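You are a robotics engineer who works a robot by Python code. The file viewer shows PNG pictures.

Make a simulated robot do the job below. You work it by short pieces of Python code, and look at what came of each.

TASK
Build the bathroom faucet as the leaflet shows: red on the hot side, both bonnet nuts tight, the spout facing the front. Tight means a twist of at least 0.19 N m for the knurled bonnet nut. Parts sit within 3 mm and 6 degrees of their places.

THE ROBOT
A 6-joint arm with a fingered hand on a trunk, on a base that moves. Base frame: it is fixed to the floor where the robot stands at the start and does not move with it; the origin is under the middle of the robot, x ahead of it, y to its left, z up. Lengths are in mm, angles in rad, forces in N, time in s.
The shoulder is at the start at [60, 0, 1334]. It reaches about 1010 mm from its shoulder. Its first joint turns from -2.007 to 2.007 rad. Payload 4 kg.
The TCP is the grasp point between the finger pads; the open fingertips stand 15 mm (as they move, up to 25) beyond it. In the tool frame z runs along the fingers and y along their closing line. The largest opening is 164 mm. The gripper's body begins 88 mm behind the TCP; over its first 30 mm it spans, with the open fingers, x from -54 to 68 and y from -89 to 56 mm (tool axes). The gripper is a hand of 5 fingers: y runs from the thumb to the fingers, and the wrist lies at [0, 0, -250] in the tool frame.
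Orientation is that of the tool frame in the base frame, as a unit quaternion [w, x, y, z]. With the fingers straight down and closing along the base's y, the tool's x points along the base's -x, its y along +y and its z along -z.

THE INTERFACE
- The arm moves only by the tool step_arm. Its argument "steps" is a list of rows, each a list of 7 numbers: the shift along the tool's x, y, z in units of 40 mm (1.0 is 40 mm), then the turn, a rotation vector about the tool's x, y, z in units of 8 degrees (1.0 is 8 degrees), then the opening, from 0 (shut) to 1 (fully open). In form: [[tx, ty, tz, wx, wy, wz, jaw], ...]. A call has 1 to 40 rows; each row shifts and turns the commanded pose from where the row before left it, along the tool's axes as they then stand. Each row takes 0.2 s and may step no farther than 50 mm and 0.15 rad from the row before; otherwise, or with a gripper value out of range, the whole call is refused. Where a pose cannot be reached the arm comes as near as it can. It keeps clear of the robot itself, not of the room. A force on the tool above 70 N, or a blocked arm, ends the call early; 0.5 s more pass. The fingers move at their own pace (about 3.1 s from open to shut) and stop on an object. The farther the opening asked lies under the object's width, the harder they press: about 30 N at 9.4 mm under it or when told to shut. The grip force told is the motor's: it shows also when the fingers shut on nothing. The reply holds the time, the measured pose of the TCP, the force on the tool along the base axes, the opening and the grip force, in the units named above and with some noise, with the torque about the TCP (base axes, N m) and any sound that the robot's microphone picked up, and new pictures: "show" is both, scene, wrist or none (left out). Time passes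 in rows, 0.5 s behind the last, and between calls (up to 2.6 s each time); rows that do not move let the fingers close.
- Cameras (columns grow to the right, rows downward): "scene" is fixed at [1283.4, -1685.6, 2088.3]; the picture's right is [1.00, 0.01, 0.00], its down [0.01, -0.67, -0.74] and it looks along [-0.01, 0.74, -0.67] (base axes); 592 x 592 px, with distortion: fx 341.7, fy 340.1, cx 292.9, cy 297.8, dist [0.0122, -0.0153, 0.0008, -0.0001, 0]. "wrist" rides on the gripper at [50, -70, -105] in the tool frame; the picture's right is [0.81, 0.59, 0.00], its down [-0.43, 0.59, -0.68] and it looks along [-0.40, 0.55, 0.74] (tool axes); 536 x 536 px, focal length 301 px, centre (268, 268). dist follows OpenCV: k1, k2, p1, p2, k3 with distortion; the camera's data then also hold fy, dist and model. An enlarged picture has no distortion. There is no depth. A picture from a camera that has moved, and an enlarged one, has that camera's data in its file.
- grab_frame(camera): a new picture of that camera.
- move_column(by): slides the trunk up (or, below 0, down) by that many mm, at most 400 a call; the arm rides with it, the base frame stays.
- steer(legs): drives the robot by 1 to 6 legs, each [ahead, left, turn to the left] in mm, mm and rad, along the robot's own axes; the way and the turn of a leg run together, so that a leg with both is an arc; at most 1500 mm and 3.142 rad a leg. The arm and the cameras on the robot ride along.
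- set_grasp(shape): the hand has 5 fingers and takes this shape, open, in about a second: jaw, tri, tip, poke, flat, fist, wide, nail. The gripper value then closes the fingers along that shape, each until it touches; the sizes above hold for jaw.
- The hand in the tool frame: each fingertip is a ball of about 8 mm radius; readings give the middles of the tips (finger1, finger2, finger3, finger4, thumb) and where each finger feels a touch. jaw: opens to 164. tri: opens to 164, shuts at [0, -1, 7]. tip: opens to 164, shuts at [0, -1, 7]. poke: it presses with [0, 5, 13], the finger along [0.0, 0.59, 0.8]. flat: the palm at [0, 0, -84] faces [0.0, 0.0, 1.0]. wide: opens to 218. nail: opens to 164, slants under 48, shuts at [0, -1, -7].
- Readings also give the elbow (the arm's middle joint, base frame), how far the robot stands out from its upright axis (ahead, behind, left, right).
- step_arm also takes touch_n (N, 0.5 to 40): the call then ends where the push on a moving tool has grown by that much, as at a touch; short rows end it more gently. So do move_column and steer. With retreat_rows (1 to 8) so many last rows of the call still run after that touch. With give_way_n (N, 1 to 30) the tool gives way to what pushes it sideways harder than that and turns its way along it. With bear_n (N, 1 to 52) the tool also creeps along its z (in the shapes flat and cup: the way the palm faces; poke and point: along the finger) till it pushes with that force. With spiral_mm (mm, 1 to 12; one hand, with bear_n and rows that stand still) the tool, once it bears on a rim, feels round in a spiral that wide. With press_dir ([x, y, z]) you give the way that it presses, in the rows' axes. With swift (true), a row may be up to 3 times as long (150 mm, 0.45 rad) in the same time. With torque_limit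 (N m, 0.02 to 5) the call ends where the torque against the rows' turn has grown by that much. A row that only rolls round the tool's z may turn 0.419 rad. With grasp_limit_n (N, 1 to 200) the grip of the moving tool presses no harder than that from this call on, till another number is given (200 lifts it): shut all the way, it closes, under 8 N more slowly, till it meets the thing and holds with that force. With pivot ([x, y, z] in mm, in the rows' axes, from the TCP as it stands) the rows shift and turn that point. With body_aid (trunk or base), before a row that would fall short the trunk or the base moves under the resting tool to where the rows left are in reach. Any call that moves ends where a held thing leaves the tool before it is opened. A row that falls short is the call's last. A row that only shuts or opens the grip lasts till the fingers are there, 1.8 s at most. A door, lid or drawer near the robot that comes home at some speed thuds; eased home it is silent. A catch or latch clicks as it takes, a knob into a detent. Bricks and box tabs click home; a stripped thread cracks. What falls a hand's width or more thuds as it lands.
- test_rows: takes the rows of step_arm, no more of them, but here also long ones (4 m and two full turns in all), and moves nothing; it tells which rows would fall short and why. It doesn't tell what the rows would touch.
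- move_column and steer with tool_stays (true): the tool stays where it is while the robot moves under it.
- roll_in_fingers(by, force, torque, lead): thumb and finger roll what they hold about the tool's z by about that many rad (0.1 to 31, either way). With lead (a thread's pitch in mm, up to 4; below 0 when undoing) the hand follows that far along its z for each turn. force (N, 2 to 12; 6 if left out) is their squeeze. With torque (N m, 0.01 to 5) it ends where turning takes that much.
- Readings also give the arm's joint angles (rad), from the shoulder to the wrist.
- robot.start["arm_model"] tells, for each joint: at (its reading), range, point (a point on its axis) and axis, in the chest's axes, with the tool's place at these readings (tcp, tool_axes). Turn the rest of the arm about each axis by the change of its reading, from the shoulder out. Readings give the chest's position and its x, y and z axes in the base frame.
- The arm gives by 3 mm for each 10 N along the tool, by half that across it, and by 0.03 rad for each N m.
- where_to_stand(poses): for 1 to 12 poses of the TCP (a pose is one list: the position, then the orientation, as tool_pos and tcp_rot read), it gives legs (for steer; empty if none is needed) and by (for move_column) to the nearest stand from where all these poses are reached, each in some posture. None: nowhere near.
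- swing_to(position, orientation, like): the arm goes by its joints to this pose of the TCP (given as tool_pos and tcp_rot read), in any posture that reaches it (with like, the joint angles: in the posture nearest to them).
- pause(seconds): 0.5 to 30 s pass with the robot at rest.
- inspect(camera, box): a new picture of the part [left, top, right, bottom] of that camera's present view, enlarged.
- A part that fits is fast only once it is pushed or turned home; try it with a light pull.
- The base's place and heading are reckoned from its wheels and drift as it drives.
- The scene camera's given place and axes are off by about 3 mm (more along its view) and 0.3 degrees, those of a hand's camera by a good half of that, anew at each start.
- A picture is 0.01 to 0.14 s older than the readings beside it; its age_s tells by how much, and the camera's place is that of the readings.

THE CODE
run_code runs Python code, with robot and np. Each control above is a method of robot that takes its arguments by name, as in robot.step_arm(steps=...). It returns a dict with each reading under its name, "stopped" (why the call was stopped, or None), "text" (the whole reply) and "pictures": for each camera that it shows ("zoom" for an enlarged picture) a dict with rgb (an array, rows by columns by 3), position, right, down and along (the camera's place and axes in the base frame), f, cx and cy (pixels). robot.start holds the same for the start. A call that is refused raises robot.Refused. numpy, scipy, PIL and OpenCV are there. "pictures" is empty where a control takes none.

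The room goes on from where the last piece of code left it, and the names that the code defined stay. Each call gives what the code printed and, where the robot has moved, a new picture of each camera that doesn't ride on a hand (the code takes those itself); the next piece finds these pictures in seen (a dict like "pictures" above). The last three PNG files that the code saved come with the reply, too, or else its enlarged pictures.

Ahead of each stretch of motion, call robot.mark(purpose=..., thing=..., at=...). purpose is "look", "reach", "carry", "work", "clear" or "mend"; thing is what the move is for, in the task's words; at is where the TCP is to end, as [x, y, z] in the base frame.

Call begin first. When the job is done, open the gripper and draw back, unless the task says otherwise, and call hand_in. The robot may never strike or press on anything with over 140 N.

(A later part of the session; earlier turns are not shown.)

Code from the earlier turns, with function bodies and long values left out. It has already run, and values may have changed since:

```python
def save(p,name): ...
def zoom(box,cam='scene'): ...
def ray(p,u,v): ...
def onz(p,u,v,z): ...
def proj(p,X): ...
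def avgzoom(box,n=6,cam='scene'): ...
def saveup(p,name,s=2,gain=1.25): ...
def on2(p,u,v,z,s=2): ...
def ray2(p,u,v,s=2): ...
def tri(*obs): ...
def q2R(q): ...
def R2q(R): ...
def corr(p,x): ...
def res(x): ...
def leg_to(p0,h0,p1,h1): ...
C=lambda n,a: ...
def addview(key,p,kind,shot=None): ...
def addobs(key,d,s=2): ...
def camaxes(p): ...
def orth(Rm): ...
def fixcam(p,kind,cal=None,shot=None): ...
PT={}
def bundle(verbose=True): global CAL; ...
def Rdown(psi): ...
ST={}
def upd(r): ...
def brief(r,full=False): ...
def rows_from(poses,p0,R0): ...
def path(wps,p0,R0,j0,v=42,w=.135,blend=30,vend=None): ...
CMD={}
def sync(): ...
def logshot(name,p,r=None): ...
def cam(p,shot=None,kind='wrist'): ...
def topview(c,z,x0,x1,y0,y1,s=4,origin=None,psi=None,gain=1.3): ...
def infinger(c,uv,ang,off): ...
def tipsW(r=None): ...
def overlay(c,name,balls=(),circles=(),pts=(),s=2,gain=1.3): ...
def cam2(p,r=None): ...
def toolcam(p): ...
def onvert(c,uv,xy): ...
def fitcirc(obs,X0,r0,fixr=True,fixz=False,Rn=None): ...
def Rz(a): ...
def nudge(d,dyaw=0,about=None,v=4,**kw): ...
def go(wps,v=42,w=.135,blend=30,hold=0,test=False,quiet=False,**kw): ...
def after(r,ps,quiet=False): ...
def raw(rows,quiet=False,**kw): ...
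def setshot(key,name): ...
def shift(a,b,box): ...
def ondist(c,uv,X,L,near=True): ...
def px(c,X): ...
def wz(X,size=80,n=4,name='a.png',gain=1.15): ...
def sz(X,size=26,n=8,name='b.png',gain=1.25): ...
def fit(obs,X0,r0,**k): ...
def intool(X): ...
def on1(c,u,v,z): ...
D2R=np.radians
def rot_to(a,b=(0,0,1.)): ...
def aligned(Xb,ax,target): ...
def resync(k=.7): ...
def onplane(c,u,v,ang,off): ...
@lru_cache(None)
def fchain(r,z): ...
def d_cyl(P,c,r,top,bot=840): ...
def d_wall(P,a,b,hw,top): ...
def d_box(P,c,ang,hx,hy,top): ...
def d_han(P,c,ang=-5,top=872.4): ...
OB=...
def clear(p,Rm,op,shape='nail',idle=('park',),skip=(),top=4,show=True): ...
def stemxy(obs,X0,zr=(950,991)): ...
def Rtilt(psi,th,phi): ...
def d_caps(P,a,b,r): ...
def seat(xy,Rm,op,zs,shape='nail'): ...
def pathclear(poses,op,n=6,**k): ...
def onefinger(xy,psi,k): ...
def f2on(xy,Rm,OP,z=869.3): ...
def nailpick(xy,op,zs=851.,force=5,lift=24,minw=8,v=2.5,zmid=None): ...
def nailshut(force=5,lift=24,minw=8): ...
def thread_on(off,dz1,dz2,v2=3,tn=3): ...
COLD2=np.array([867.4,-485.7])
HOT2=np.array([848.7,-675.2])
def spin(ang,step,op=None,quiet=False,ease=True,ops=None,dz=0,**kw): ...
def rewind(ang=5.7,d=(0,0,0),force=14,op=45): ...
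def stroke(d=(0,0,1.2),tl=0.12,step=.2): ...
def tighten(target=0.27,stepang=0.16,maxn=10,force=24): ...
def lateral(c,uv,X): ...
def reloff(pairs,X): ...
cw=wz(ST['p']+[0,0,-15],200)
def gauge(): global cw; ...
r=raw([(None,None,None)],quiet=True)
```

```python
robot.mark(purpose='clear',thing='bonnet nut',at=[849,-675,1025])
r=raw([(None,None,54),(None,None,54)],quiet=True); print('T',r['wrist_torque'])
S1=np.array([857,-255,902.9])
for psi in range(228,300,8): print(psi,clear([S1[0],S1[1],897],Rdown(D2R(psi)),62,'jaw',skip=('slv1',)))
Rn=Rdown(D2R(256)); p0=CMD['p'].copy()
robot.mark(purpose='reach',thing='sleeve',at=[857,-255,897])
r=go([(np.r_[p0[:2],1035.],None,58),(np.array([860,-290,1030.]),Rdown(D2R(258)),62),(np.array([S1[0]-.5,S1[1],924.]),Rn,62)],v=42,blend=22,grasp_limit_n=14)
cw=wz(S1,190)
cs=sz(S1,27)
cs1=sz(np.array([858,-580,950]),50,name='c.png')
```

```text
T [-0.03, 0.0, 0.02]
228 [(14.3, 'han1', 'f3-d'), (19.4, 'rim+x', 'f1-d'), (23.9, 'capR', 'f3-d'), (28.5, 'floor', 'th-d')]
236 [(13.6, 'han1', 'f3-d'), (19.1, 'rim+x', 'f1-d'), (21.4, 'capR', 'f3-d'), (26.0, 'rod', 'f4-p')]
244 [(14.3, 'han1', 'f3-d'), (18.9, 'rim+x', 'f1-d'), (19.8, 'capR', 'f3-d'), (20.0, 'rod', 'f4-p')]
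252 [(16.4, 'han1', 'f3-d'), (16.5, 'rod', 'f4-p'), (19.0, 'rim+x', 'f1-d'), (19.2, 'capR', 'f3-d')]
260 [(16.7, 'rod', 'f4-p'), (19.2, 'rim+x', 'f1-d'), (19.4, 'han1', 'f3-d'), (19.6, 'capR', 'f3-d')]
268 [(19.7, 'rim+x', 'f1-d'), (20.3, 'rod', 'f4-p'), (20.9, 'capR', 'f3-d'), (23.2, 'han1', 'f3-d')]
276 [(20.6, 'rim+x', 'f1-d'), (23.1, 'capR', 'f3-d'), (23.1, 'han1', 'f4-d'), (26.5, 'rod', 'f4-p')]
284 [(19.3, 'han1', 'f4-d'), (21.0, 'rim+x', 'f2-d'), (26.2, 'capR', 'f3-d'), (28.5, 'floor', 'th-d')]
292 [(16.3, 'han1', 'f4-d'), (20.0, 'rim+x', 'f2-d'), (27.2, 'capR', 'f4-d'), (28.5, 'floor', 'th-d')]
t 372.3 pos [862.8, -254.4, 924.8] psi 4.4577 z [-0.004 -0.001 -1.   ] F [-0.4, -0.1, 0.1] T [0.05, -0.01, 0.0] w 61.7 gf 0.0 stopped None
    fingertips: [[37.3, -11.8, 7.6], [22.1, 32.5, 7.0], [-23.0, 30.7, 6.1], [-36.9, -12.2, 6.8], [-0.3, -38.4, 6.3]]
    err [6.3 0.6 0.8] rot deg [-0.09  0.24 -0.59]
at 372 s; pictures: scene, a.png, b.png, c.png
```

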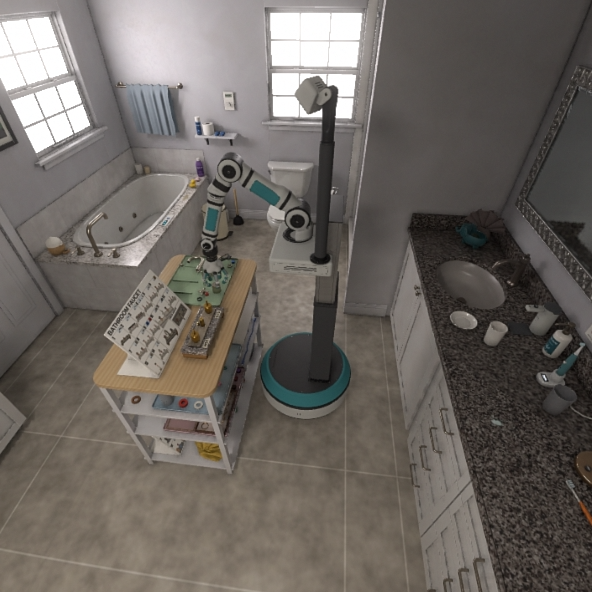

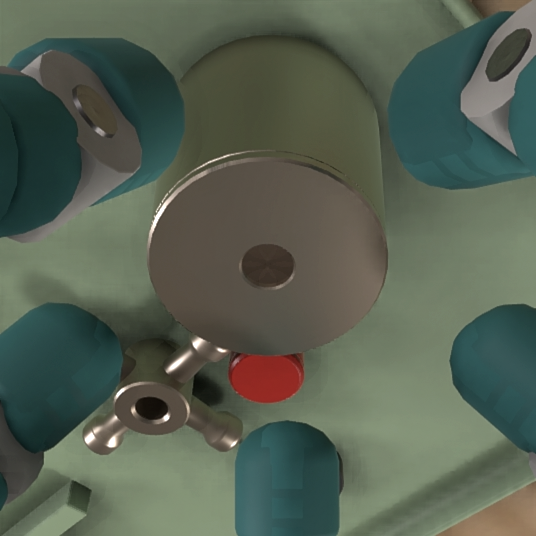

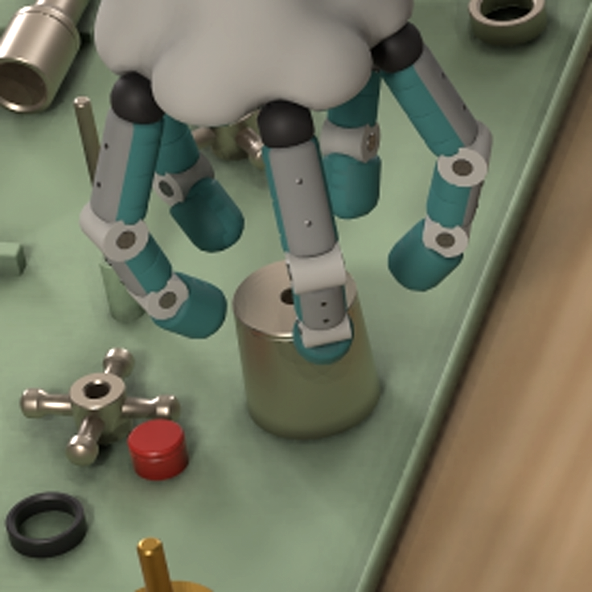

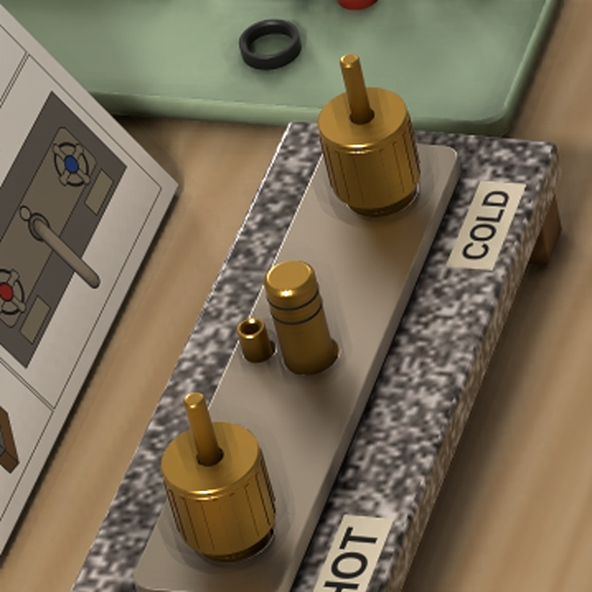

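```python
X,r_,e=fit([(cw,'e',[(386,255),(268,354),(268,157),(150,255),(183,322),(352,322),(345,183),(190,183)])],S1,21.5,fixr=False,fixz=True); print(X,r_,e,intool(X)); S1=X
resync(.85)
e=ST['p']-CMD['p']; t=np.array([X[0]-.5*e[0]-.5,X[1]-.5*e[1]]); Rn=Rdown(D2R(256))
r=go([(np.r_[t,916],Rn,62),(np.r_[t,897],None,62)],v=8,blend=3,touch_n=4)
if not r['stopped']:
    r=raw([(None,None,0)]*2,grasp_limit_n=14)
    if r['grip_width']>34:
        del OB['slv1']
        robot.mark(purpose='carry',thing='sleeve',at=[867.4,-485.7,958])
        p0=CMD['p'].copy(); Rs_=Rdown(D2R(232))
        wps=[(p0+[0,0,80],None,None),(np.array([866,-420,1058.]),Rdown(D2R(238)),None),(np.r_[COLD2+[0,8],1056.],Rs_,None),(np.r_[COLD2,1043.],Rs_,None)]
        r=go(wps,v=40,blend=30)
        cw=wz(ST['p']+[0,0,-30],230)
        cs=sz(ST['p']+[0,0,-45],30)
```

```text
[ 857.594 -254.495  902.9  ] 21.26 1.54 [-4.933  1.349 21.922]
t 373.9 pos [856.7, -256.0, 896.7] psi 4.4657 z [ 0.006 -0.001 -1.   ] F [0.6, 0.8, 0.7] T [-0.02, 0.0, 0.03] w 61.7 gf 0.1 stopped None
    fingertips: [[37.3, -11.8, 7.6], [22.1, 32.5, 7.0], [-23.0, 30.7, 6.1], [-36.9, -12.2, 6.8], [-0.3, -38.4, 6.3]]
    err [ 0.1 -1.5 -0.3] rot deg [-0.04 -0.34 -0.14]
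t 375.6 pos [856.8, -256.0, 896.6] psi 4.4657 z [ 0.006 -0.001 -1.   ] F [0.8, 1.3, -0.6] T [0.03, 0.01, 0.0] w 42.3 gf 14.3 stopped None
    mean force: [-0.01, 0.12, 0.16]
    fingertips: [[26.4, -8.7, 5.8], [15.2, 20.4, 6.0], [-15.4, 20.8, 6.5], [-26.4, -7.7, 5.6], [-1.3, -28.7, 6.7]]
    touch: [[20.7, -6.7, 6.6], [12.0, 17.1, 5.6], [-12.2, 17.4, 6.5], [-21.1, -8.0, 5.7], [-1.2, -23.8, 6.4]]
    err [ 0.2 -1.5 -0.4] rot deg [-0.04 -0.34 -0.14]
t 378.1 pos [867.2, -487.1, 1042.4] psi 4.0442 z [-0.001 -0.002 -1.   ] F [0.2, 0.4, -0.8] T [0.0, 0.0, 0.02] w 42.3 gf 14.1 stopped None
    fingertips: [[26.4, -8.7, 5.8], [15.2, 20.4, 6.0], [-15.4, 20.8, 6.5], [-26.1, -8.7, 6.1], [-1.3, -28.7, 6.7]]
    touch: [[20.7, -6.8, 5.2], [10.8, 17.7, 6.2], [-12.6, 17.0, 6.9], [-20.5, -8.4, 5.7], [-0.7, -24.8, 6.3]]
    err [-0.2 -1.4 -0.6] rot deg [-0.11  0.04 -0.28]
at 378 s; pictures: scene, a.png, b.png
```

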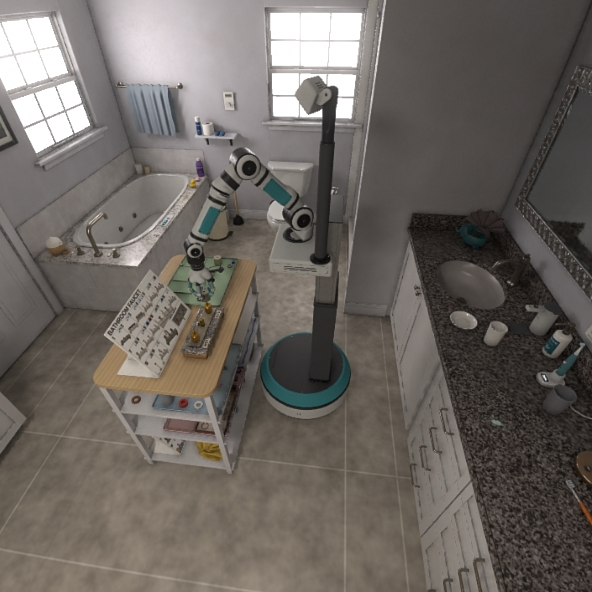

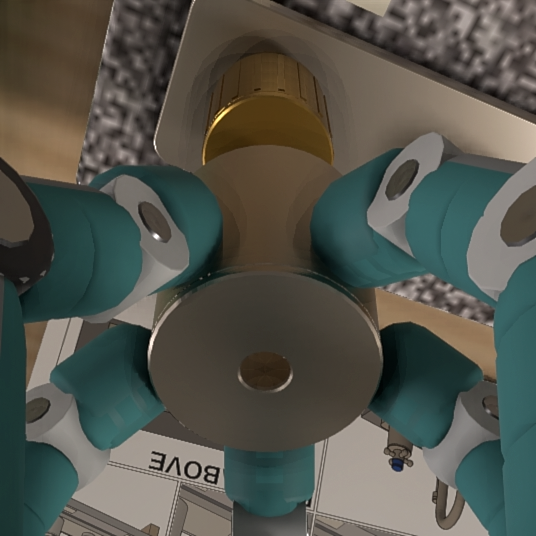

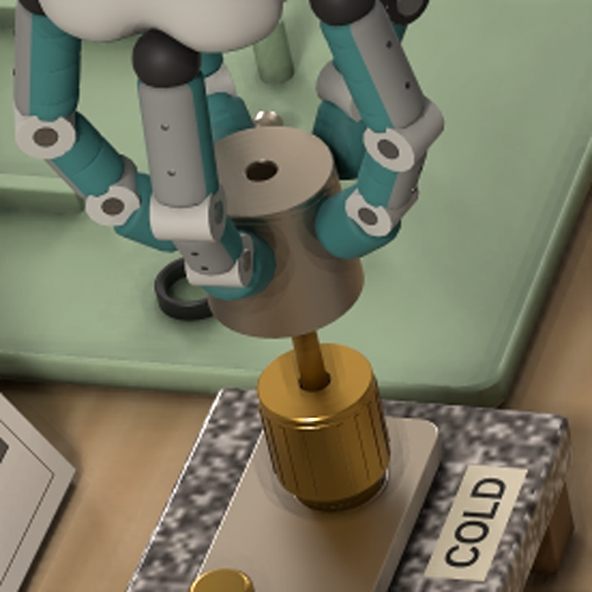

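```python
off,A,b=reloff([(cw,(265,371),(268,160)),(cs,(261,169),(314,381))],ST['p']); print(off,A,b)
print('abs',np.array([868.3,-485.7])-ST['p'][:2])
off=.5*off+.5*(np.array([868.3,-485.7])-ST['p'][:2])
def lower_over(off,z1,z2,tn=4,v1=12,v2=4):
    want=ST['p'][:2]+off; p0=CMD['p'].copy(); print('want',want)
    r=go([(p0+np.r_[off,-8],None,None),(np.r_[p0[:2]+off,z1],None,None)],v=v1,blend=3)
    d=want-ST['p'][:2]; print(d); p0=CMD['p'].copy()
    return go([(p0+np.r_[.6*d,-3],None,None),(np.r_[p0[:2]+.6*d,z2],None,None)],v=v2,blend=1,touch_n=tn)
r=lower_over(off,1008,952,v2=5)
cw=wz(ST['p']+[0,0,-15],230)
cs=sz(ST['p']+[0,0,-15],27)
```

```text
[ 1.448 -0.019] [[-0.26  0.97]
 [ 0.94  0.34]] [-0.39  1.36]
abs [1.1 1.4]
want [ 868.474 -486.409]
t 379.3 pos [868.3, -485.7, 1008.6] psi 4.0461 z [ 0.001 -0.003 -1.   ] F [0.3, 0.0, -0.8] T [0.01, 0.02, -0.01] w 42.3 gf 14.5 stopped None
    fingertips: [[26.4, -8.7, 5.8], [15.2, 20.4, 6.0], [-15.4, 20.8, 6.5], [-26.1, -8.7, 6.1], [-1.3, -28.7, 6.7]]
    touch: [[21.0, -7.6, 5.4], [11.7, 17.2, 6.3], [-13.9, 16.9, 5.8], [-20.3, -7.6, 5.8], [-1.1, -24.2, 6.2]]
    err [-0.4 -0.7  0.6] rot deg [-0.15 -0.07 -0.17]
[ 0.174 -0.709]
t 382.4 pos [868.7, -485.2, 959.0] psi 4.0461 z [ 0.004 -0.001 -1.   ] F [0.3, -0.2, 1.5] T [0.03, 0.01, 0.01] w 42.4 gf 13.9 stopped stopped in row 13: the force on the tool changed by as much as was asked; the commanded pose now lies on the row's line, as far along as the tool got
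    fingertips: [[26.4, -8.7, 5.8], [15.7, 21.1, 6.2], [-15.4, 20.8, 6.5], [-26.1, -8.7, 6.1], [-1.3, -28.7, 6.7]]
    touch: [[21.0, -8.1, 5.4], [13.0, 17.3, 5.3], [-13.2, 16.3, 6.7], [-21.0, -7.7, 5.7], [-1.2, -23.5, 5.8]]
    stopped in row 13: the force on the tool changed by as much as was asked; the commanded pose now lies on the row's line, as far along as the tool got
    err [-0.1  0.2  0. ] rot deg [-0.07 -0.22 -0.17]
at 382 s; pictures: scene, a.png, b.png
```

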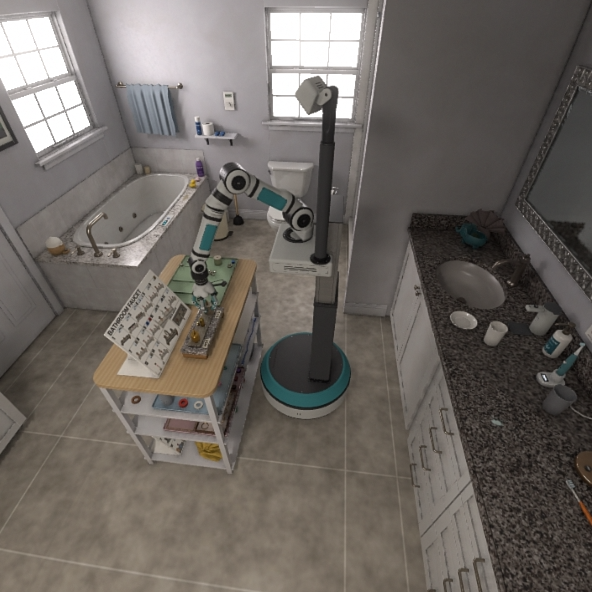

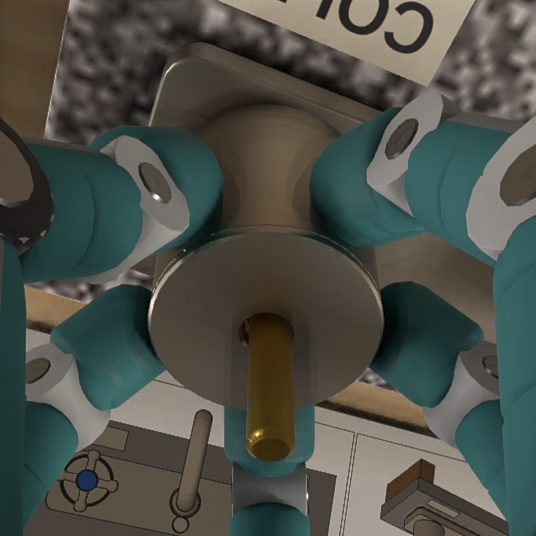

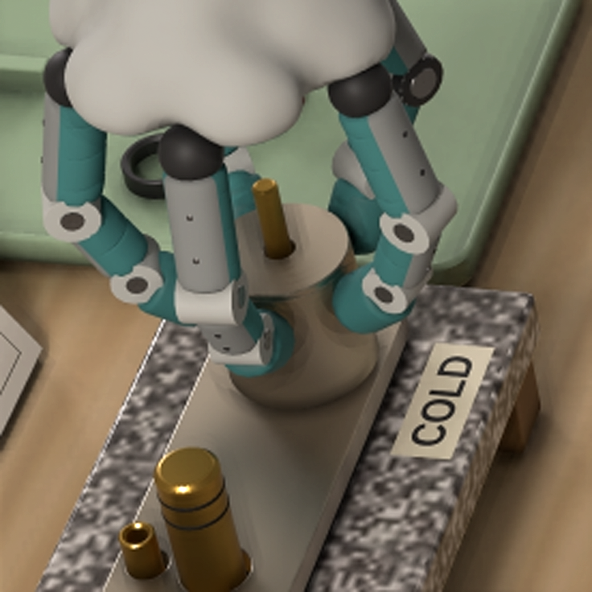

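```python
robot.mark(purpose='clear',thing='sleeve',at=[868,-486,1025])
r=raw([(None,None,60),(None,None,60)],quiet=True)
S2=np.array([819,3,903.])
for psi in range(220,280,8): print(psi,clear([S2[0],S2[1],897],Rdown(D2R(psi)),62,'jaw',skip=('slv2',)))
Rn=Rdown(D2R(236)); p0=CMD['p'].copy()
robot.mark(purpose='reach',thing='sleeve',at=[819,3,897])
r=go([(np.r_[p0[:2],1030.],None,62),(np.array([825,-40,1000.]),Rn,62),(np.array([S2[0],S2[1],924.]),Rn,62)],v=42,blend=22,grasp_limit_n=14)
cw=wz(S2,190)
cs=sz(S2,27)
cs1=sz(np.array([867,-486,950]),27,name='c.png')
```

```text
220 [(28.5, 'floor', 'th-d'), (29.2, 'ring', 'f1-d'), (39.5, 'spout', 'f3-m'), (44.5, 'han2', 'f2-m')]
228 [(28.2, 'ring', 'f1-d'), (28.5, 'floor', 'th-d'), (40.6, 'spout', 'f3-m'), (42.4, 'han2', 'f2-m')]
236 [(28.3, 'ring', 'f1-d'), (28.5, 'floor', 'th-d'), (41.9, 'han2', 'f2-m'), (42.6, 'spout', 'f3-m')]
244 [(28.5, 'floor', 'th-d'), (29.3, 'ring', 'f1-d'), (41.2, 'capB', 'f1-d'), (43.1, 'han2', 'f2-m')]
252 [(28.5, 'floor', 'th-d'), (31.4, 'ring', 'f1-d'), (39.4, 'capB', 'f1-d'), (45.9, 'han2', 'f2-m')]
260 [(28.5, 'floor', 'th-d'), (34.3, 'ring', 'f1-d'), (38.8, 'capB', 'f1-d'), (42.9, 'spout', 'f4-m')]
268 [(28.5, 'floor', 'th-d'), (37.6, 'ring', 'f2-d'), (39.6, 'capB', 'f1-d'), (40.8, 'spout', 'f4-m')]
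276 [(28.5, 'floor', 'th-d'), (34.0, 'ring', 'f2-d'), (39.5, 'spout', 'f4-m'), (41.6, 'capB', 'f1-d')]
t 387.6 pos [820.6, 3.4, 922.7] psi 4.1195 z [ 0.002  0.001 -1.   ] F [0.7, -0.2, 0.4] T [0.0, 0.04, 0.03] w 62.7 gf 0.0 stopped None
    fingertips: [[37.1, -11.8, 6.5], [23.2, 31.0, 6.5], [-21.8, 30.9, 5.9], [-36.9, -12.1, 5.8], [-0.1, -39.1, 5.9]]
    err [ 1.6  0.4 -1.3] rot deg [ 0.08 -0.14  0.03]
at 388 s; pictures: scene, a.png, b.png, c.png
```

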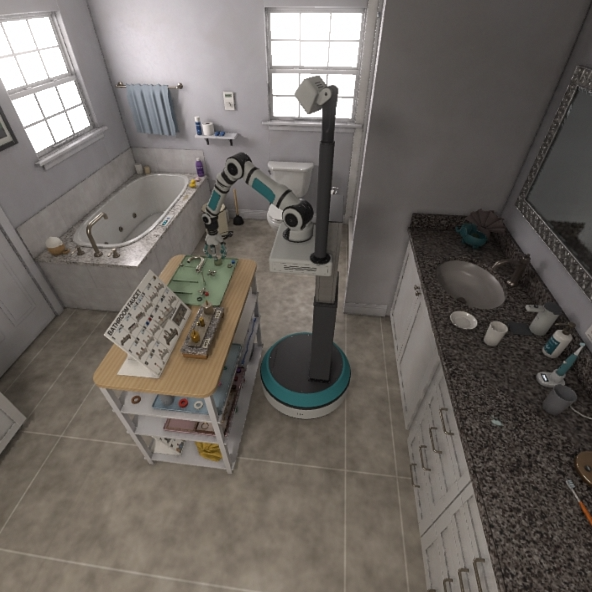

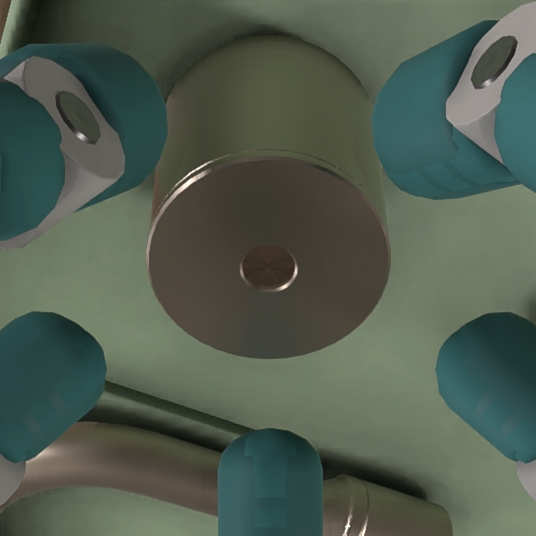

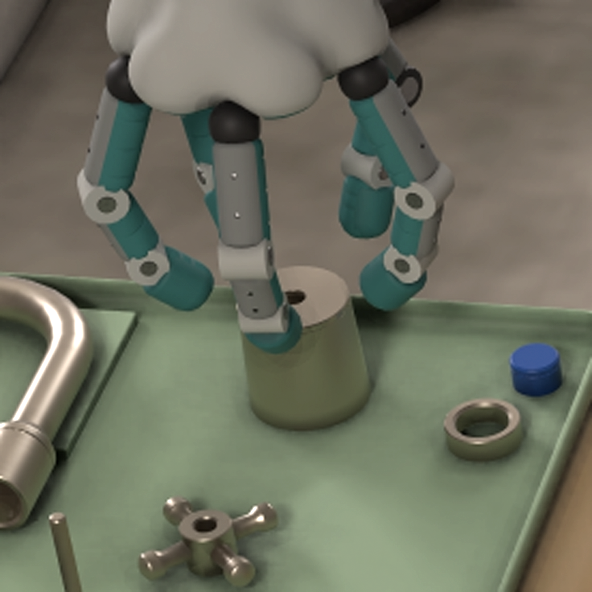

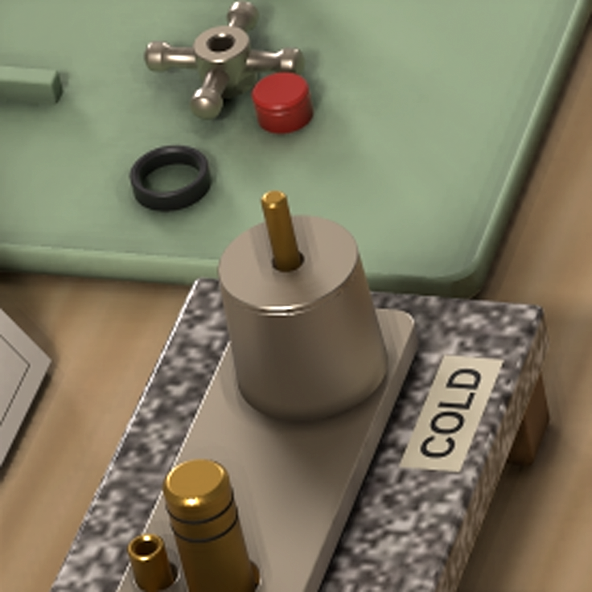

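```python
X,r_,e=fit([(cw,'e',[(388,258),(268,358),(268,158),(149,258),(182,325),(354,326),(346,185),(190,185)])],S2,21.3,fixr=True,fixz=False); print(X,r_,e,intool(X))
X,r_,e=fit([(cw,'e',[(388,258),(268,358),(268,158),(149,258),(182,325),(354,326),(346,185),(190,185)])],S2,21.3,fixr=True,fixz=True); print(X,r_,e,intool(X)); S2=X
e=ST['p']-CMD['p']; t=np.array([X[0]-.5*e[0],X[1]-.5*e[1]])
r=go([(np.r_[t,916],None,62),(np.r_[t,898],None,62)],v=8,blend=3,touch_n=4)
if not r['stopped']:
    r=raw([(None,None,0)]*2,grasp_limit_n=14)
    if r['grip_width']>34:
        del OB['slv2']
        robot.mark(purpose='carry',thing='sleeve',at=[849,-675.3,958])
        p0=CMD['p'].copy(); Rs_=Rdown(D2R(232))
        wps=[(p0+[0,0,70],None,None),(np.array([845,-170,1030.]),None,None),(np.array([860,-440,1062.]),Rs_,None),(np.r_[HOT2+[.5,10],1060.],Rs_,None),(np.r_[HOT2+[.5,.5],1043.],Rs_,None)]
        r=go(wps,v=42,blend=30)
        cw=wz(ST['p']+[0,0,-30],230)
        cs=sz(ST['p']+[0,0,-45],30)
```

```text
[817.911   2.513 901.124] 21.3 1.28 [-1.763  2.292 21.568]
[819.004   2.894 903.   ] 21.3 2.45 [-1.068  1.36  19.695]
t 389.9 pos [819.0, 2.0, 897.5] psi 4.1195 z [ 0.002  0.001 -1.   ] F [-0.1, -1.1, 0.1] T [0.01, 0.01, -0.01] w 62.7 gf 0.0 stopped None
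    fingertips: [[37.1, -11.8, 6.5], [23.2, 31.0, 6.5], [-21.8, 30.9, 5.9], [-36.9, -12.1, 5.8], [-0.1, -39.1, 5.9]]
    err [ 0.8 -0.7 -0.5] rot deg [ 0.08 -0.14  0.03]
t 391.6 pos [819.0, 1.9, 897.2] psi 4.1195 z [ 0.002  0.001 -1.   ] F [0.9, 0.2, 0.2] T [0.01, -0.02, -0.01] w 38.8 gf 13.9 stopped None
    mean force: [0.07, 0.14, 0.21]
    fingertips: [[24.9, -8.0, 5.8], [17.1, 23.2, 6.0], [-16.6, 22.9, 7.0], [-25.0, -8.2, 5.7], [0.1, -24.9, 5.6]]
    touch: [[19.6, -5.7, 5.5], [13.3, 19.3, 6.3], [-13.5, 20.8, 6.1], [-20.3, -6.4, 6.0], [0.3, -20.8, 6.0]]
    err [ 0.8 -0.8 -0.8] rot deg [ 0.08 -0.14  0.03]
t 396.9 pos [847.2, -676.1, 1042.2] psi 4.0505 z [ 0.001 -0.004 -1.   ] F [0.6, 0.2, -0.6] T [0.02, 0.01, -0.02] w 39.0 gf 13.3 stopped None
    fingertips: [[24.9, -8.4, 5.6], [17.1, 23.2, 6.0], [-16.6, 22.9, 7.0], [-25.0, -8.2, 5.7], [0.1, -24.9, 5.6]]
    touch: [[19.4, -5.6, 6.2], [12.5, 20.4, 5.7], [-14.1, 20.2, 5.6], [-19.2, -6.6, 6.1], [-0.2, -20.2, 6.3]]
    err [-2.  -1.4 -0.8] rot deg [-0.25 -0.03  0.08]
at 397 s; pictures: scene, a.png, b.png
```

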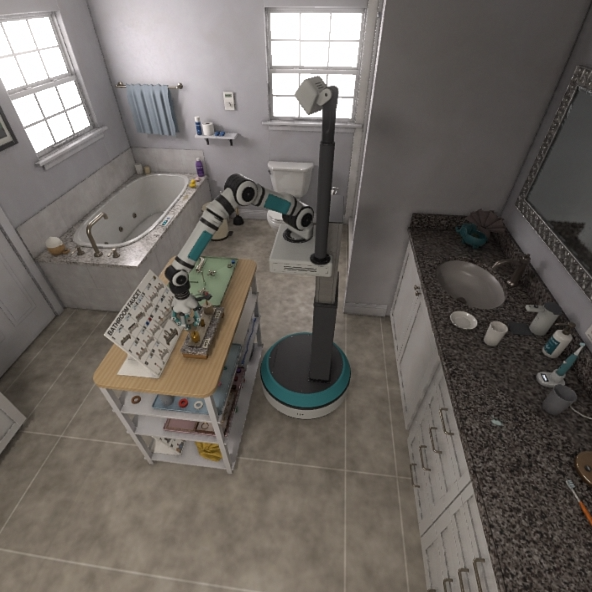

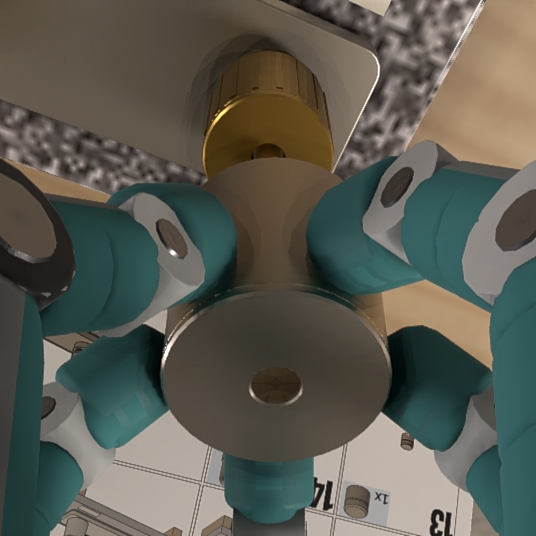

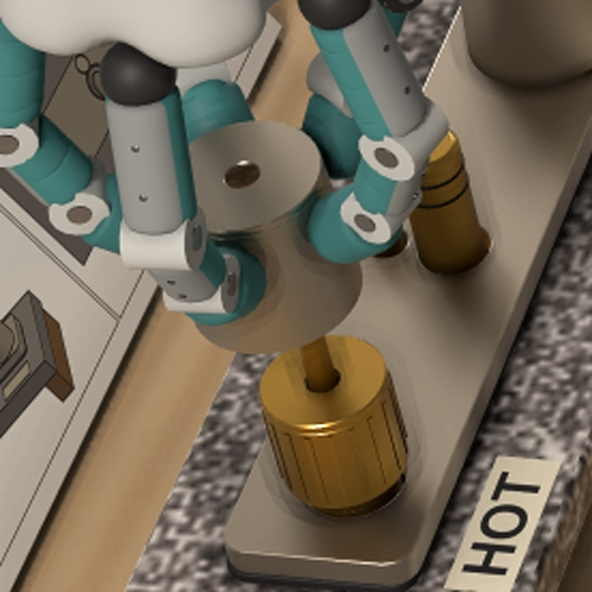

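```python
off,A,b=reloff([(cw,(276,385),(268,155)),(cs,(241,174),(321,382))],ST['p']); print(off,A,b)
Xa,r_,e=fit([(cw,'e',[(388,375),(276,460),(276,293),(164,375),(195,432),(357,432)])],ST['p']+[0,0,5.5],21.3,fixz=True); print('sleeve',Xa,e,intool(Xa))
oa=np.array([849.3,-675.3])-Xa[:2]; print('abs',oa)
off=.6*off+.4*oa
r=lower_over(off,1008,952,v2=5)
cw=wz(ST['p']+[0,0,-15],230)
cs=sz(ST['p']+[0,0,-15],27)
```

```text
[4.597 2.842] [[-0.29  0.96]
 [ 0.91  0.41]] [1.39 5.36]
sleeve [ 844.49  -678.456 1047.7  ] 2.01 [-0.673  3.541 -5.491]
abs [4.81  3.156]
want [ 851.882 -673.133]
t 398.2 pos [852.4, -673.1, 1005.9] psi 4.0505 z [ 0.001 -0.004 -1.   ] F [-0.3, -0.4, -0.3] T [0.01, -0.01, 0.01] w 39.0 gf 13.8 stopped None
    fingertips: [[24.5, -7.9, 5.9], [17.1, 23.2, 6.0], [-16.9, 24.2, 6.2], [-25.0, -8.2, 5.7], [0.1, -24.9, 5.6]]
    touch: [[19.7, -6.2, 5.6], [12.3, 20.6, 6.7], [-14.3, 19.5, 5.5], [-19.9, -6.2, 5.9], [0.9, -19.0, 5.9]]
    err [-1.5 -1.4 -2.1] rot deg [-0.25 -0.03  0.08]
[-0.518 -0.033]
t 401.2 pos [851.1, -672.4, 957.4] psi 4.0506 z [-0.001 -0.002 -1.   ] F [-0.9, -0.8, 0.7] T [0.0, 0.04, 0.0] w 39.4 gf 14.4 stopped stopped in row 13: the force on the tool changed by as much as was asked; the commanded pose now lies on the row's line, as far along as the tool got
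    fingertips: [[24.5, -7.9, 5.9], [17.4, 23.4, 5.5], [-17.1, 22.4, 6.4], [-25.8, -7.4, 4.8], [0.1, -24.9, 5.6]]
    touch: [[20.3, -6.7, 6.0], [13.1, 19.2, 6.5], [-13.7, 19.8, 6.7], [-20.6, -5.9, 6.5], [0.0, -18.6, 6.2]]
    stopped in row 13: the force on the tool changed by as much as was asked; the commanded pose now lies on the row's line, as far along as the tool got
    err [-2.5 -0.6  0. ] rot deg [-0.11  0.04  0.08]
at 401 s; pictures: scene, a.png, b.png
```

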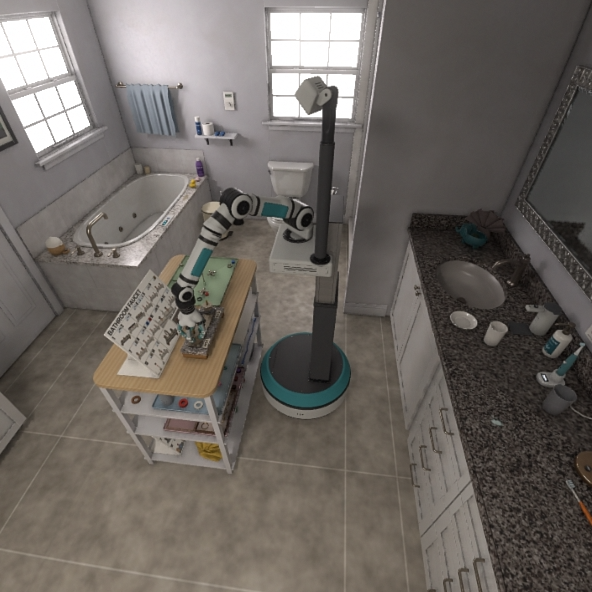

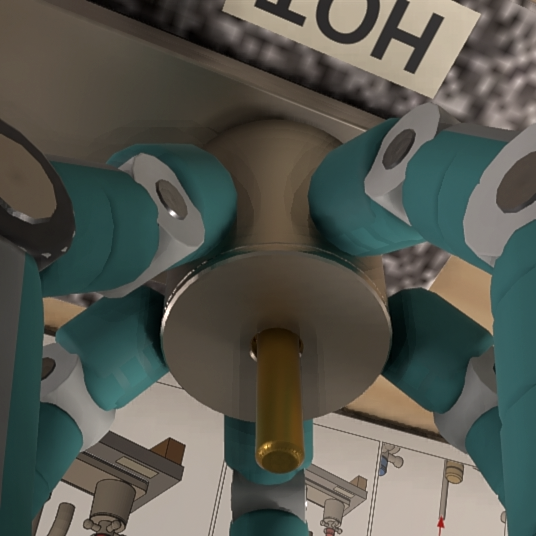

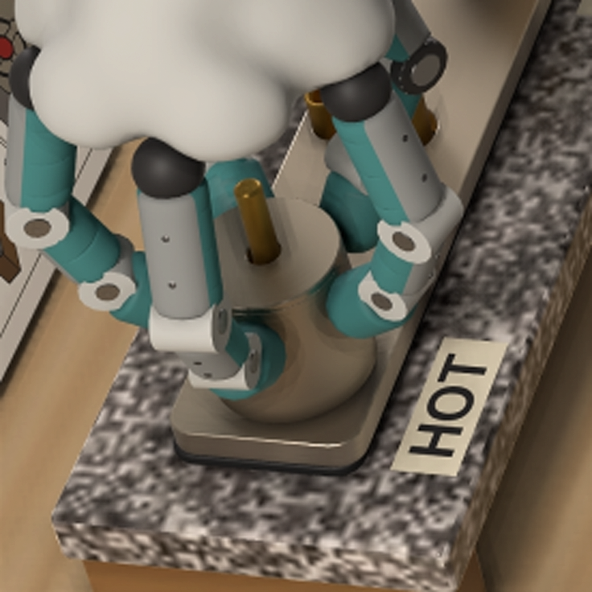

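View /workdir/runs/start0/leaf.png

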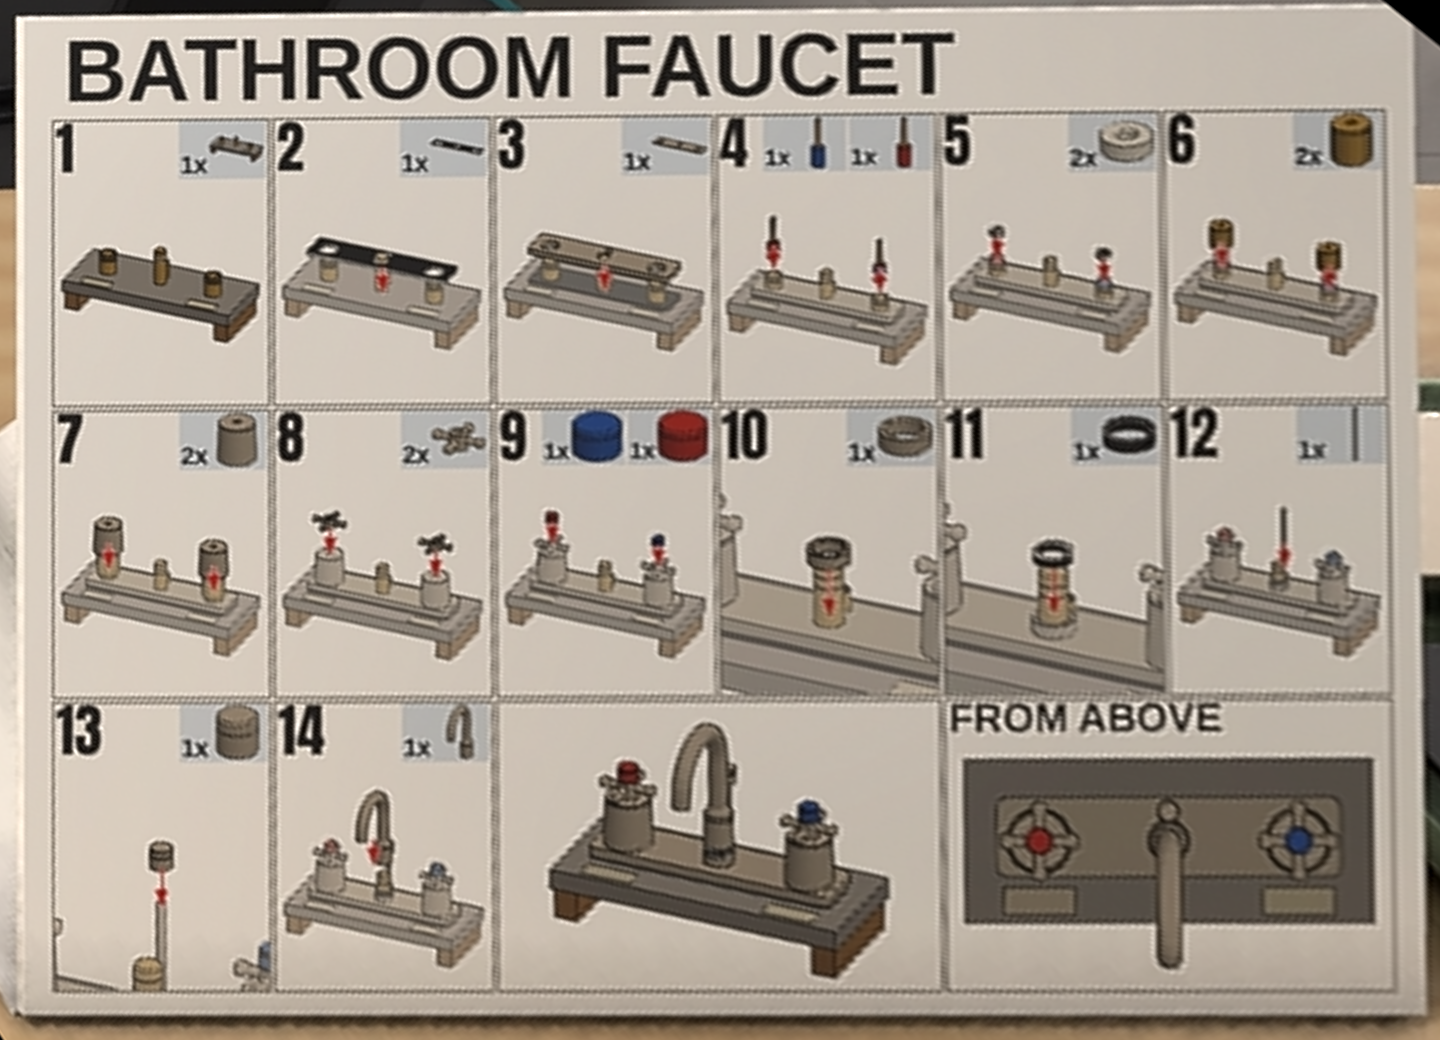

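```python
p=robot.grab_frame(camera='wrist')['pictures']['wrist']; saveup(p,'a.png',2,1.1)
cs=sz(np.array([790,-190,870]),44)
```

```text
at 401 s; pictures: a.png, b.png
```

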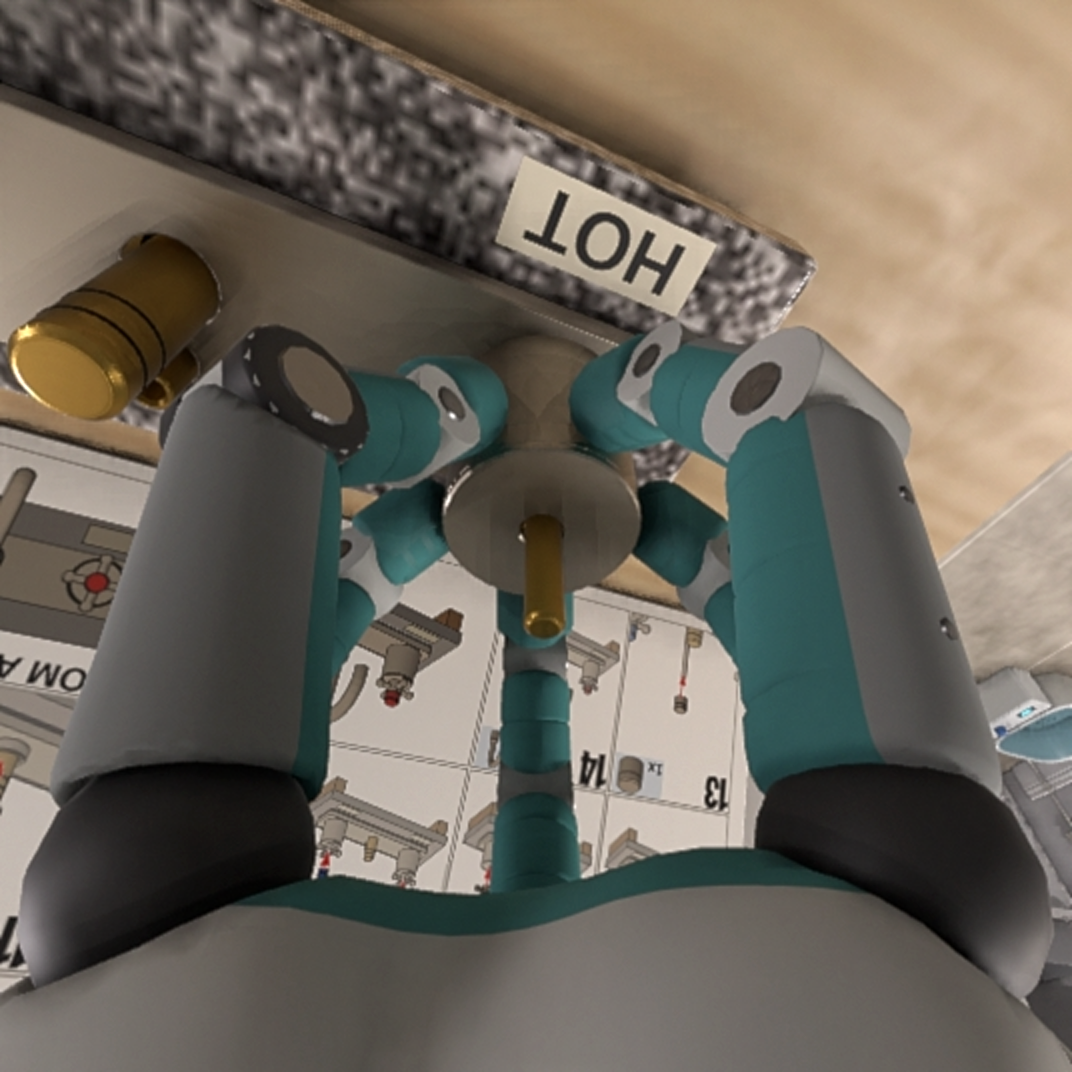

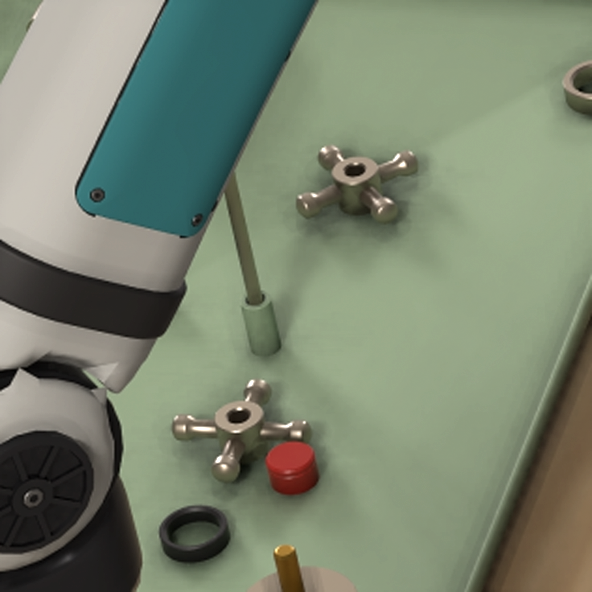

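```python
H1=np.array([784.5,-272.5,873.]); H2=np.array([800.1,-106.3,873.]); PT['han1']=H1; PT['han2']=H2
OB['han1']=lambda P:d_han(P,H1,-3,873)
for nm,H,psis in (('han1',H1,(177,87,267)),('han2',H2,(220,310,130))):
    for psi in psis:
        for shape,z in (('nail',859),('tip',873)):
            Rm=Rdown(D2R(psi)); p_=np.r_[H[:2]-10.5*Rm[:2,1],z]
            print(nm,psi,shape,clear(p_,Rm,43,shape,top=5), clear(p_,Rm,36,shape,('creep',),skip=(nm,),top=2))
```

```text
han1 177 nail [(-4.5, 'rim-y', 'f1-d'), (-0.1, 'han1', 'f3-d'), (4.5, 'floor', 'th-d'), (5.1, 'capR', 'th-d'), (8.0, 'rod', 'palm')] [(-7.5, 'floor', 'f1c-d'), (3.0, 'capR', 'th-d')]
han1 177 tip [(-0.1, 'han1', 'f3-d'), (4.5, 'floor', 'th-d'), (5.1, 'capR', 'th-d'), (9.2, 'rim-y', 'f1-d'), (14.0, 'rod', 'palm')] [(3.0, 'capR', 'th-d'), (4.2, 'rim-y', 'f1c-d')]
han1 87 nail [(-2.7, 'oring', 'th-d'), (-2.4, 'rim+x', 'f4-d'), (-0.1, 'han1', 'f3-d'), (4.5, 'floor', 'th-d'), (14.4, 'capR', 'f3-d')] [(-7.5, 'floor', 'f1c-d'), (-1.6, 'oring', 'th-d')]
han1 87 tip [(-2.5, 'oring', 'th-d'), (-0.1, 'han1', 'f3-d'), (4.5, 'floor', 'th-d'), (9.7, 'rim+x', 'f4-d'), (14.4, 'capR', 'f3-d')] [(0.0, 'oring', 'th-d'), (4.5, 'floor', 'th-d')]
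han1 267 nail [(-7.3, 'capR', 'f2-d'), (-6.3, 'rod', 'th-m'), (-0.1, 'han1', 'f3-d'), (1.1, 'rim+x', 'f1-d'), (4.5, 'floor', 'th-d')] [(-7.5, 'floor', 'f1c-d'), (-6.2, 'capR', 'f2-d')]
han1 267 tip [(-7.3, 'capR', 'f2-d'), (-4.3, 'rod', 'th-p'), (-0.1, 'han1', 'f3-d'), (4.5, 'floor', 'th-d'), (11.8, 'rim+x', 'f1-d')] [(-5.0, 'capR', 'f2-d'), (-4.2, 'rod', 'th-p')]
han2 220 nail [(-0.1, 'han2', 'f2-d'), (0.2, 'rim+x', 'f1-d'), (4.5, 'floor', 'th-d'), (20.0, 'spout', 'f4-d'), (29.4, 'rod', 'f2-p')] [(-7.5, 'floor', 'f1c-d'), (17.8, 'rim+x', 'f1c-d')]
han2 220 tip [(-0.1, 'han2', 'f3-d'), (4.5, 'floor', 'th-d'), (11.0, 'rim+x', 'f1-d'), (26.3, 'spout', 'f4-d'), (39.9, 'rod', 'f2-p')] [(4.5, 'floor', 'th-d'), (18.2, 'rim+x', 'f1c-d')]
han2 310 nail [(-0.1, 'han2', 'f3-d'), (4.5, 'floor', 'th-d'), (16.8, 'spout', 'th-m'), (22.2, 'ring', 'f1-d'), (24.7, 'rail2', 'f4-d')] [(-7.5, 'floor', 'f1c-d'), (18.4, 'spout', 'th-m')]
han2 310 tip [(-0.1, 'han2', 'f2-d'), (4.5, 'floor', 'th-d'), (24.0, 'spout', 'th-m'), (26.7, 'ring', 'f1-d'), (29.6, 'rail2', 'f4-d')] [(4.5, 'floor', 'th-d'), (26.3, 'spout', 'th-m')]
han2 130 nail [(-0.1, 'han2', 'f2-d'), (1.6, 'rim+x', 'f4-d'), (4.5, 'floor', 'th-d'), (10.4, 'rod', 'f1-m'), (19.7, 'rail2', 'f1-d')] [(-7.5, 'floor', 'f1c-d'), (10.4, 'rod', 'f1c-d')]
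han2 130 tip [(-0.1, 'han2', 'f2-d'), (4.5, 'floor', 'th-d'), (12.0, 'rim+x', 'f4-d'), (12.8, 'rod', 'f1-m'), (25.1, 'rail2', 'f1-d')] [(4.5, 'floor', 'th-d'), (10.4, 'rod', 'f1c-d')]
at 401 s; pictures: none, as the robot has not moved
```

```python
robot.mark(purpose='clear',thing='sleeve',at=[851,-673,1025])
r=raw([(None,None,60),(None,None,60)],quiet=True)
Rn=Rdown(D2R(265)); p0=CMD['p'].copy(); t=H2[:2]+8.8*Rn[:2,1]
print(clear(np.r_[t,872.5],Rn,42,'jaw',skip=('han2',)))
robot.mark(purpose='reach',thing='handle',at=[float(t[0]),float(t[1]),872.5])
r=go([(np.r_[p0[:2],1032.],None,60),(np.array([850,-440,1030.]),Rdown(D2R(245)),52),(np.r_[t+[2,-8],990.],Rn,43),(np.r_[t,897.],Rn,43)],v=42,blend=22,grasp_limit_n=10)
cw=wz(H2,220)
cs=sz(H2,27)
cs1=sz(np.array([858,-580,950]),50,name='c.png')
```

```text
[(4.0, 'floor', 'th-d'), (23.8, 'spout', 'f4-m'), (34.3, 'rod', 'palm'), (41.3, 'rail2', 'f3-m')]
t 407.6 pos [797.8, -117.1, 898.1] psi 4.6264 z [ 0.006  0.002 -1.   ] F [0.2, -1.0, -0.3] T [0.0, 0.01, 0.0] w 42.8 gf 0.1 stopped None
    fingertips: [[27.8, -9.2, 6.7], [17.5, 23.5, 6.8], [-17.8, 24.6, 6.8], [-27.8, -9.1, 6.1], [0.6, -29.5, 7.1]]
    err [-1.5 -2.   1.1] rot deg [ 0.1  -0.35  0.07]
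at 408 s; pictures: scene, a.png, b.png, c.png
```

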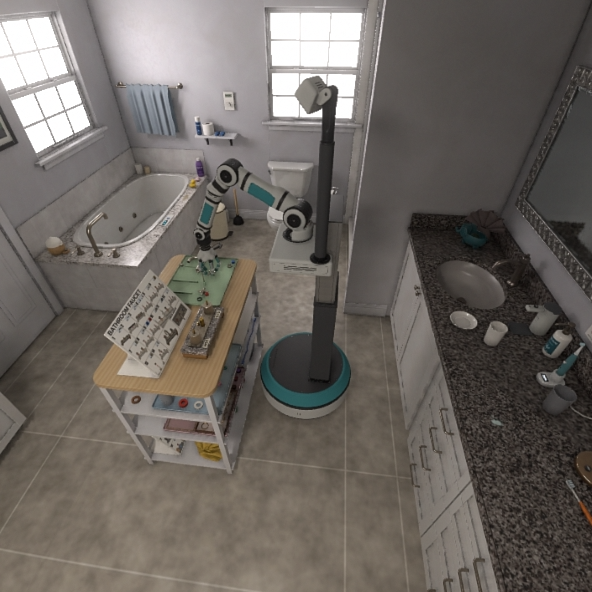

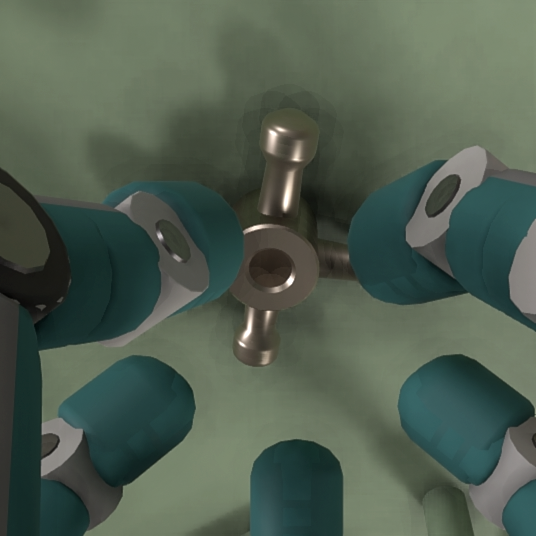

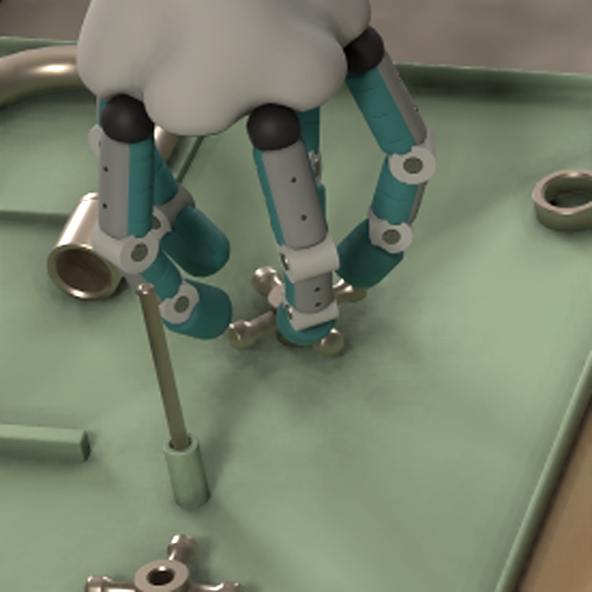

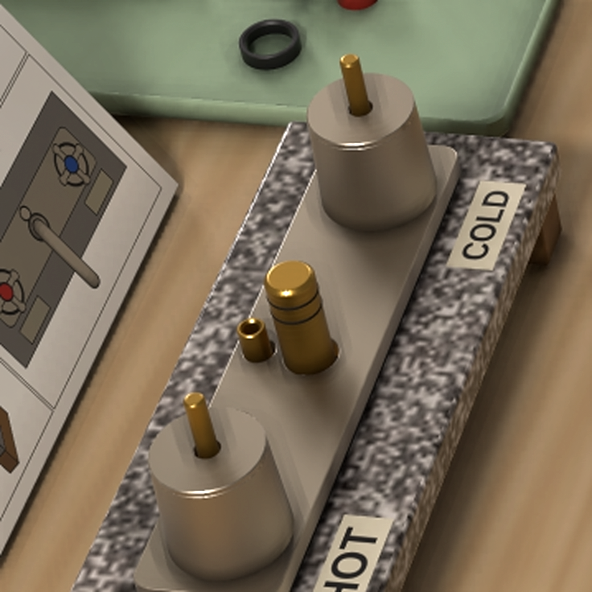

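```python
X,r_,e=fit([(cw,'e',[(319,268),(272,310),(275,226),(240,297),(305,240),(303,297)])],H2,9.5,fixz=True,fixr=False); print(X,r_,e,intool(X))
k1=onz(cw,290,137,866.5); k2=onz(cw,256,348,866.5); print(k1,k2,np.degrees(np.arctan2(*(k1-k2)[1::-1])),np.linalg.norm(k1-k2),(k1+k2)/2)
for z in (864,865,866,867,868): print(z,(onz(cw,290,137,z)+onz(cw,256,348,z))/2)
print('knob r',29.5/cw['f']*((k1-cw['position'])@cw['along']),'shaft r',20.5/cw['f']*((k1-cw['position'])@cw['along']))
print(onz(cs,239,334,866.5),onz(cs,332,342,866.5),onz(cs,263,278,866.5))
```

```text
[ 800.438 -106.936  873.   ] 9.39 1.21 [  1.606 -10.297  25.133]
[819.08  -91.443 866.5  ] [ 781.29  -122.398  866.5  ] 39.32211284142214 48.84934295977576 [ 800.185 -106.921  866.5  ]
864 [ 799.201 -107.907  864.   ]
865 [ 799.594 -107.512  865.   ]
866 [ 799.988 -107.118  866.   ]
867 [ 800.382 -106.724  867.   ]
868 [ 800.775 -106.329  868.   ]
knob r 5.465688062758956 shaft r 3.798190009713851
[ 780.918 -122.062  866.5  ] [ 817.24  -126.519  866.5  ] [783.085 -86.793 866.5  ]
at 408 s; pictures: none, as the robot has not moved
```

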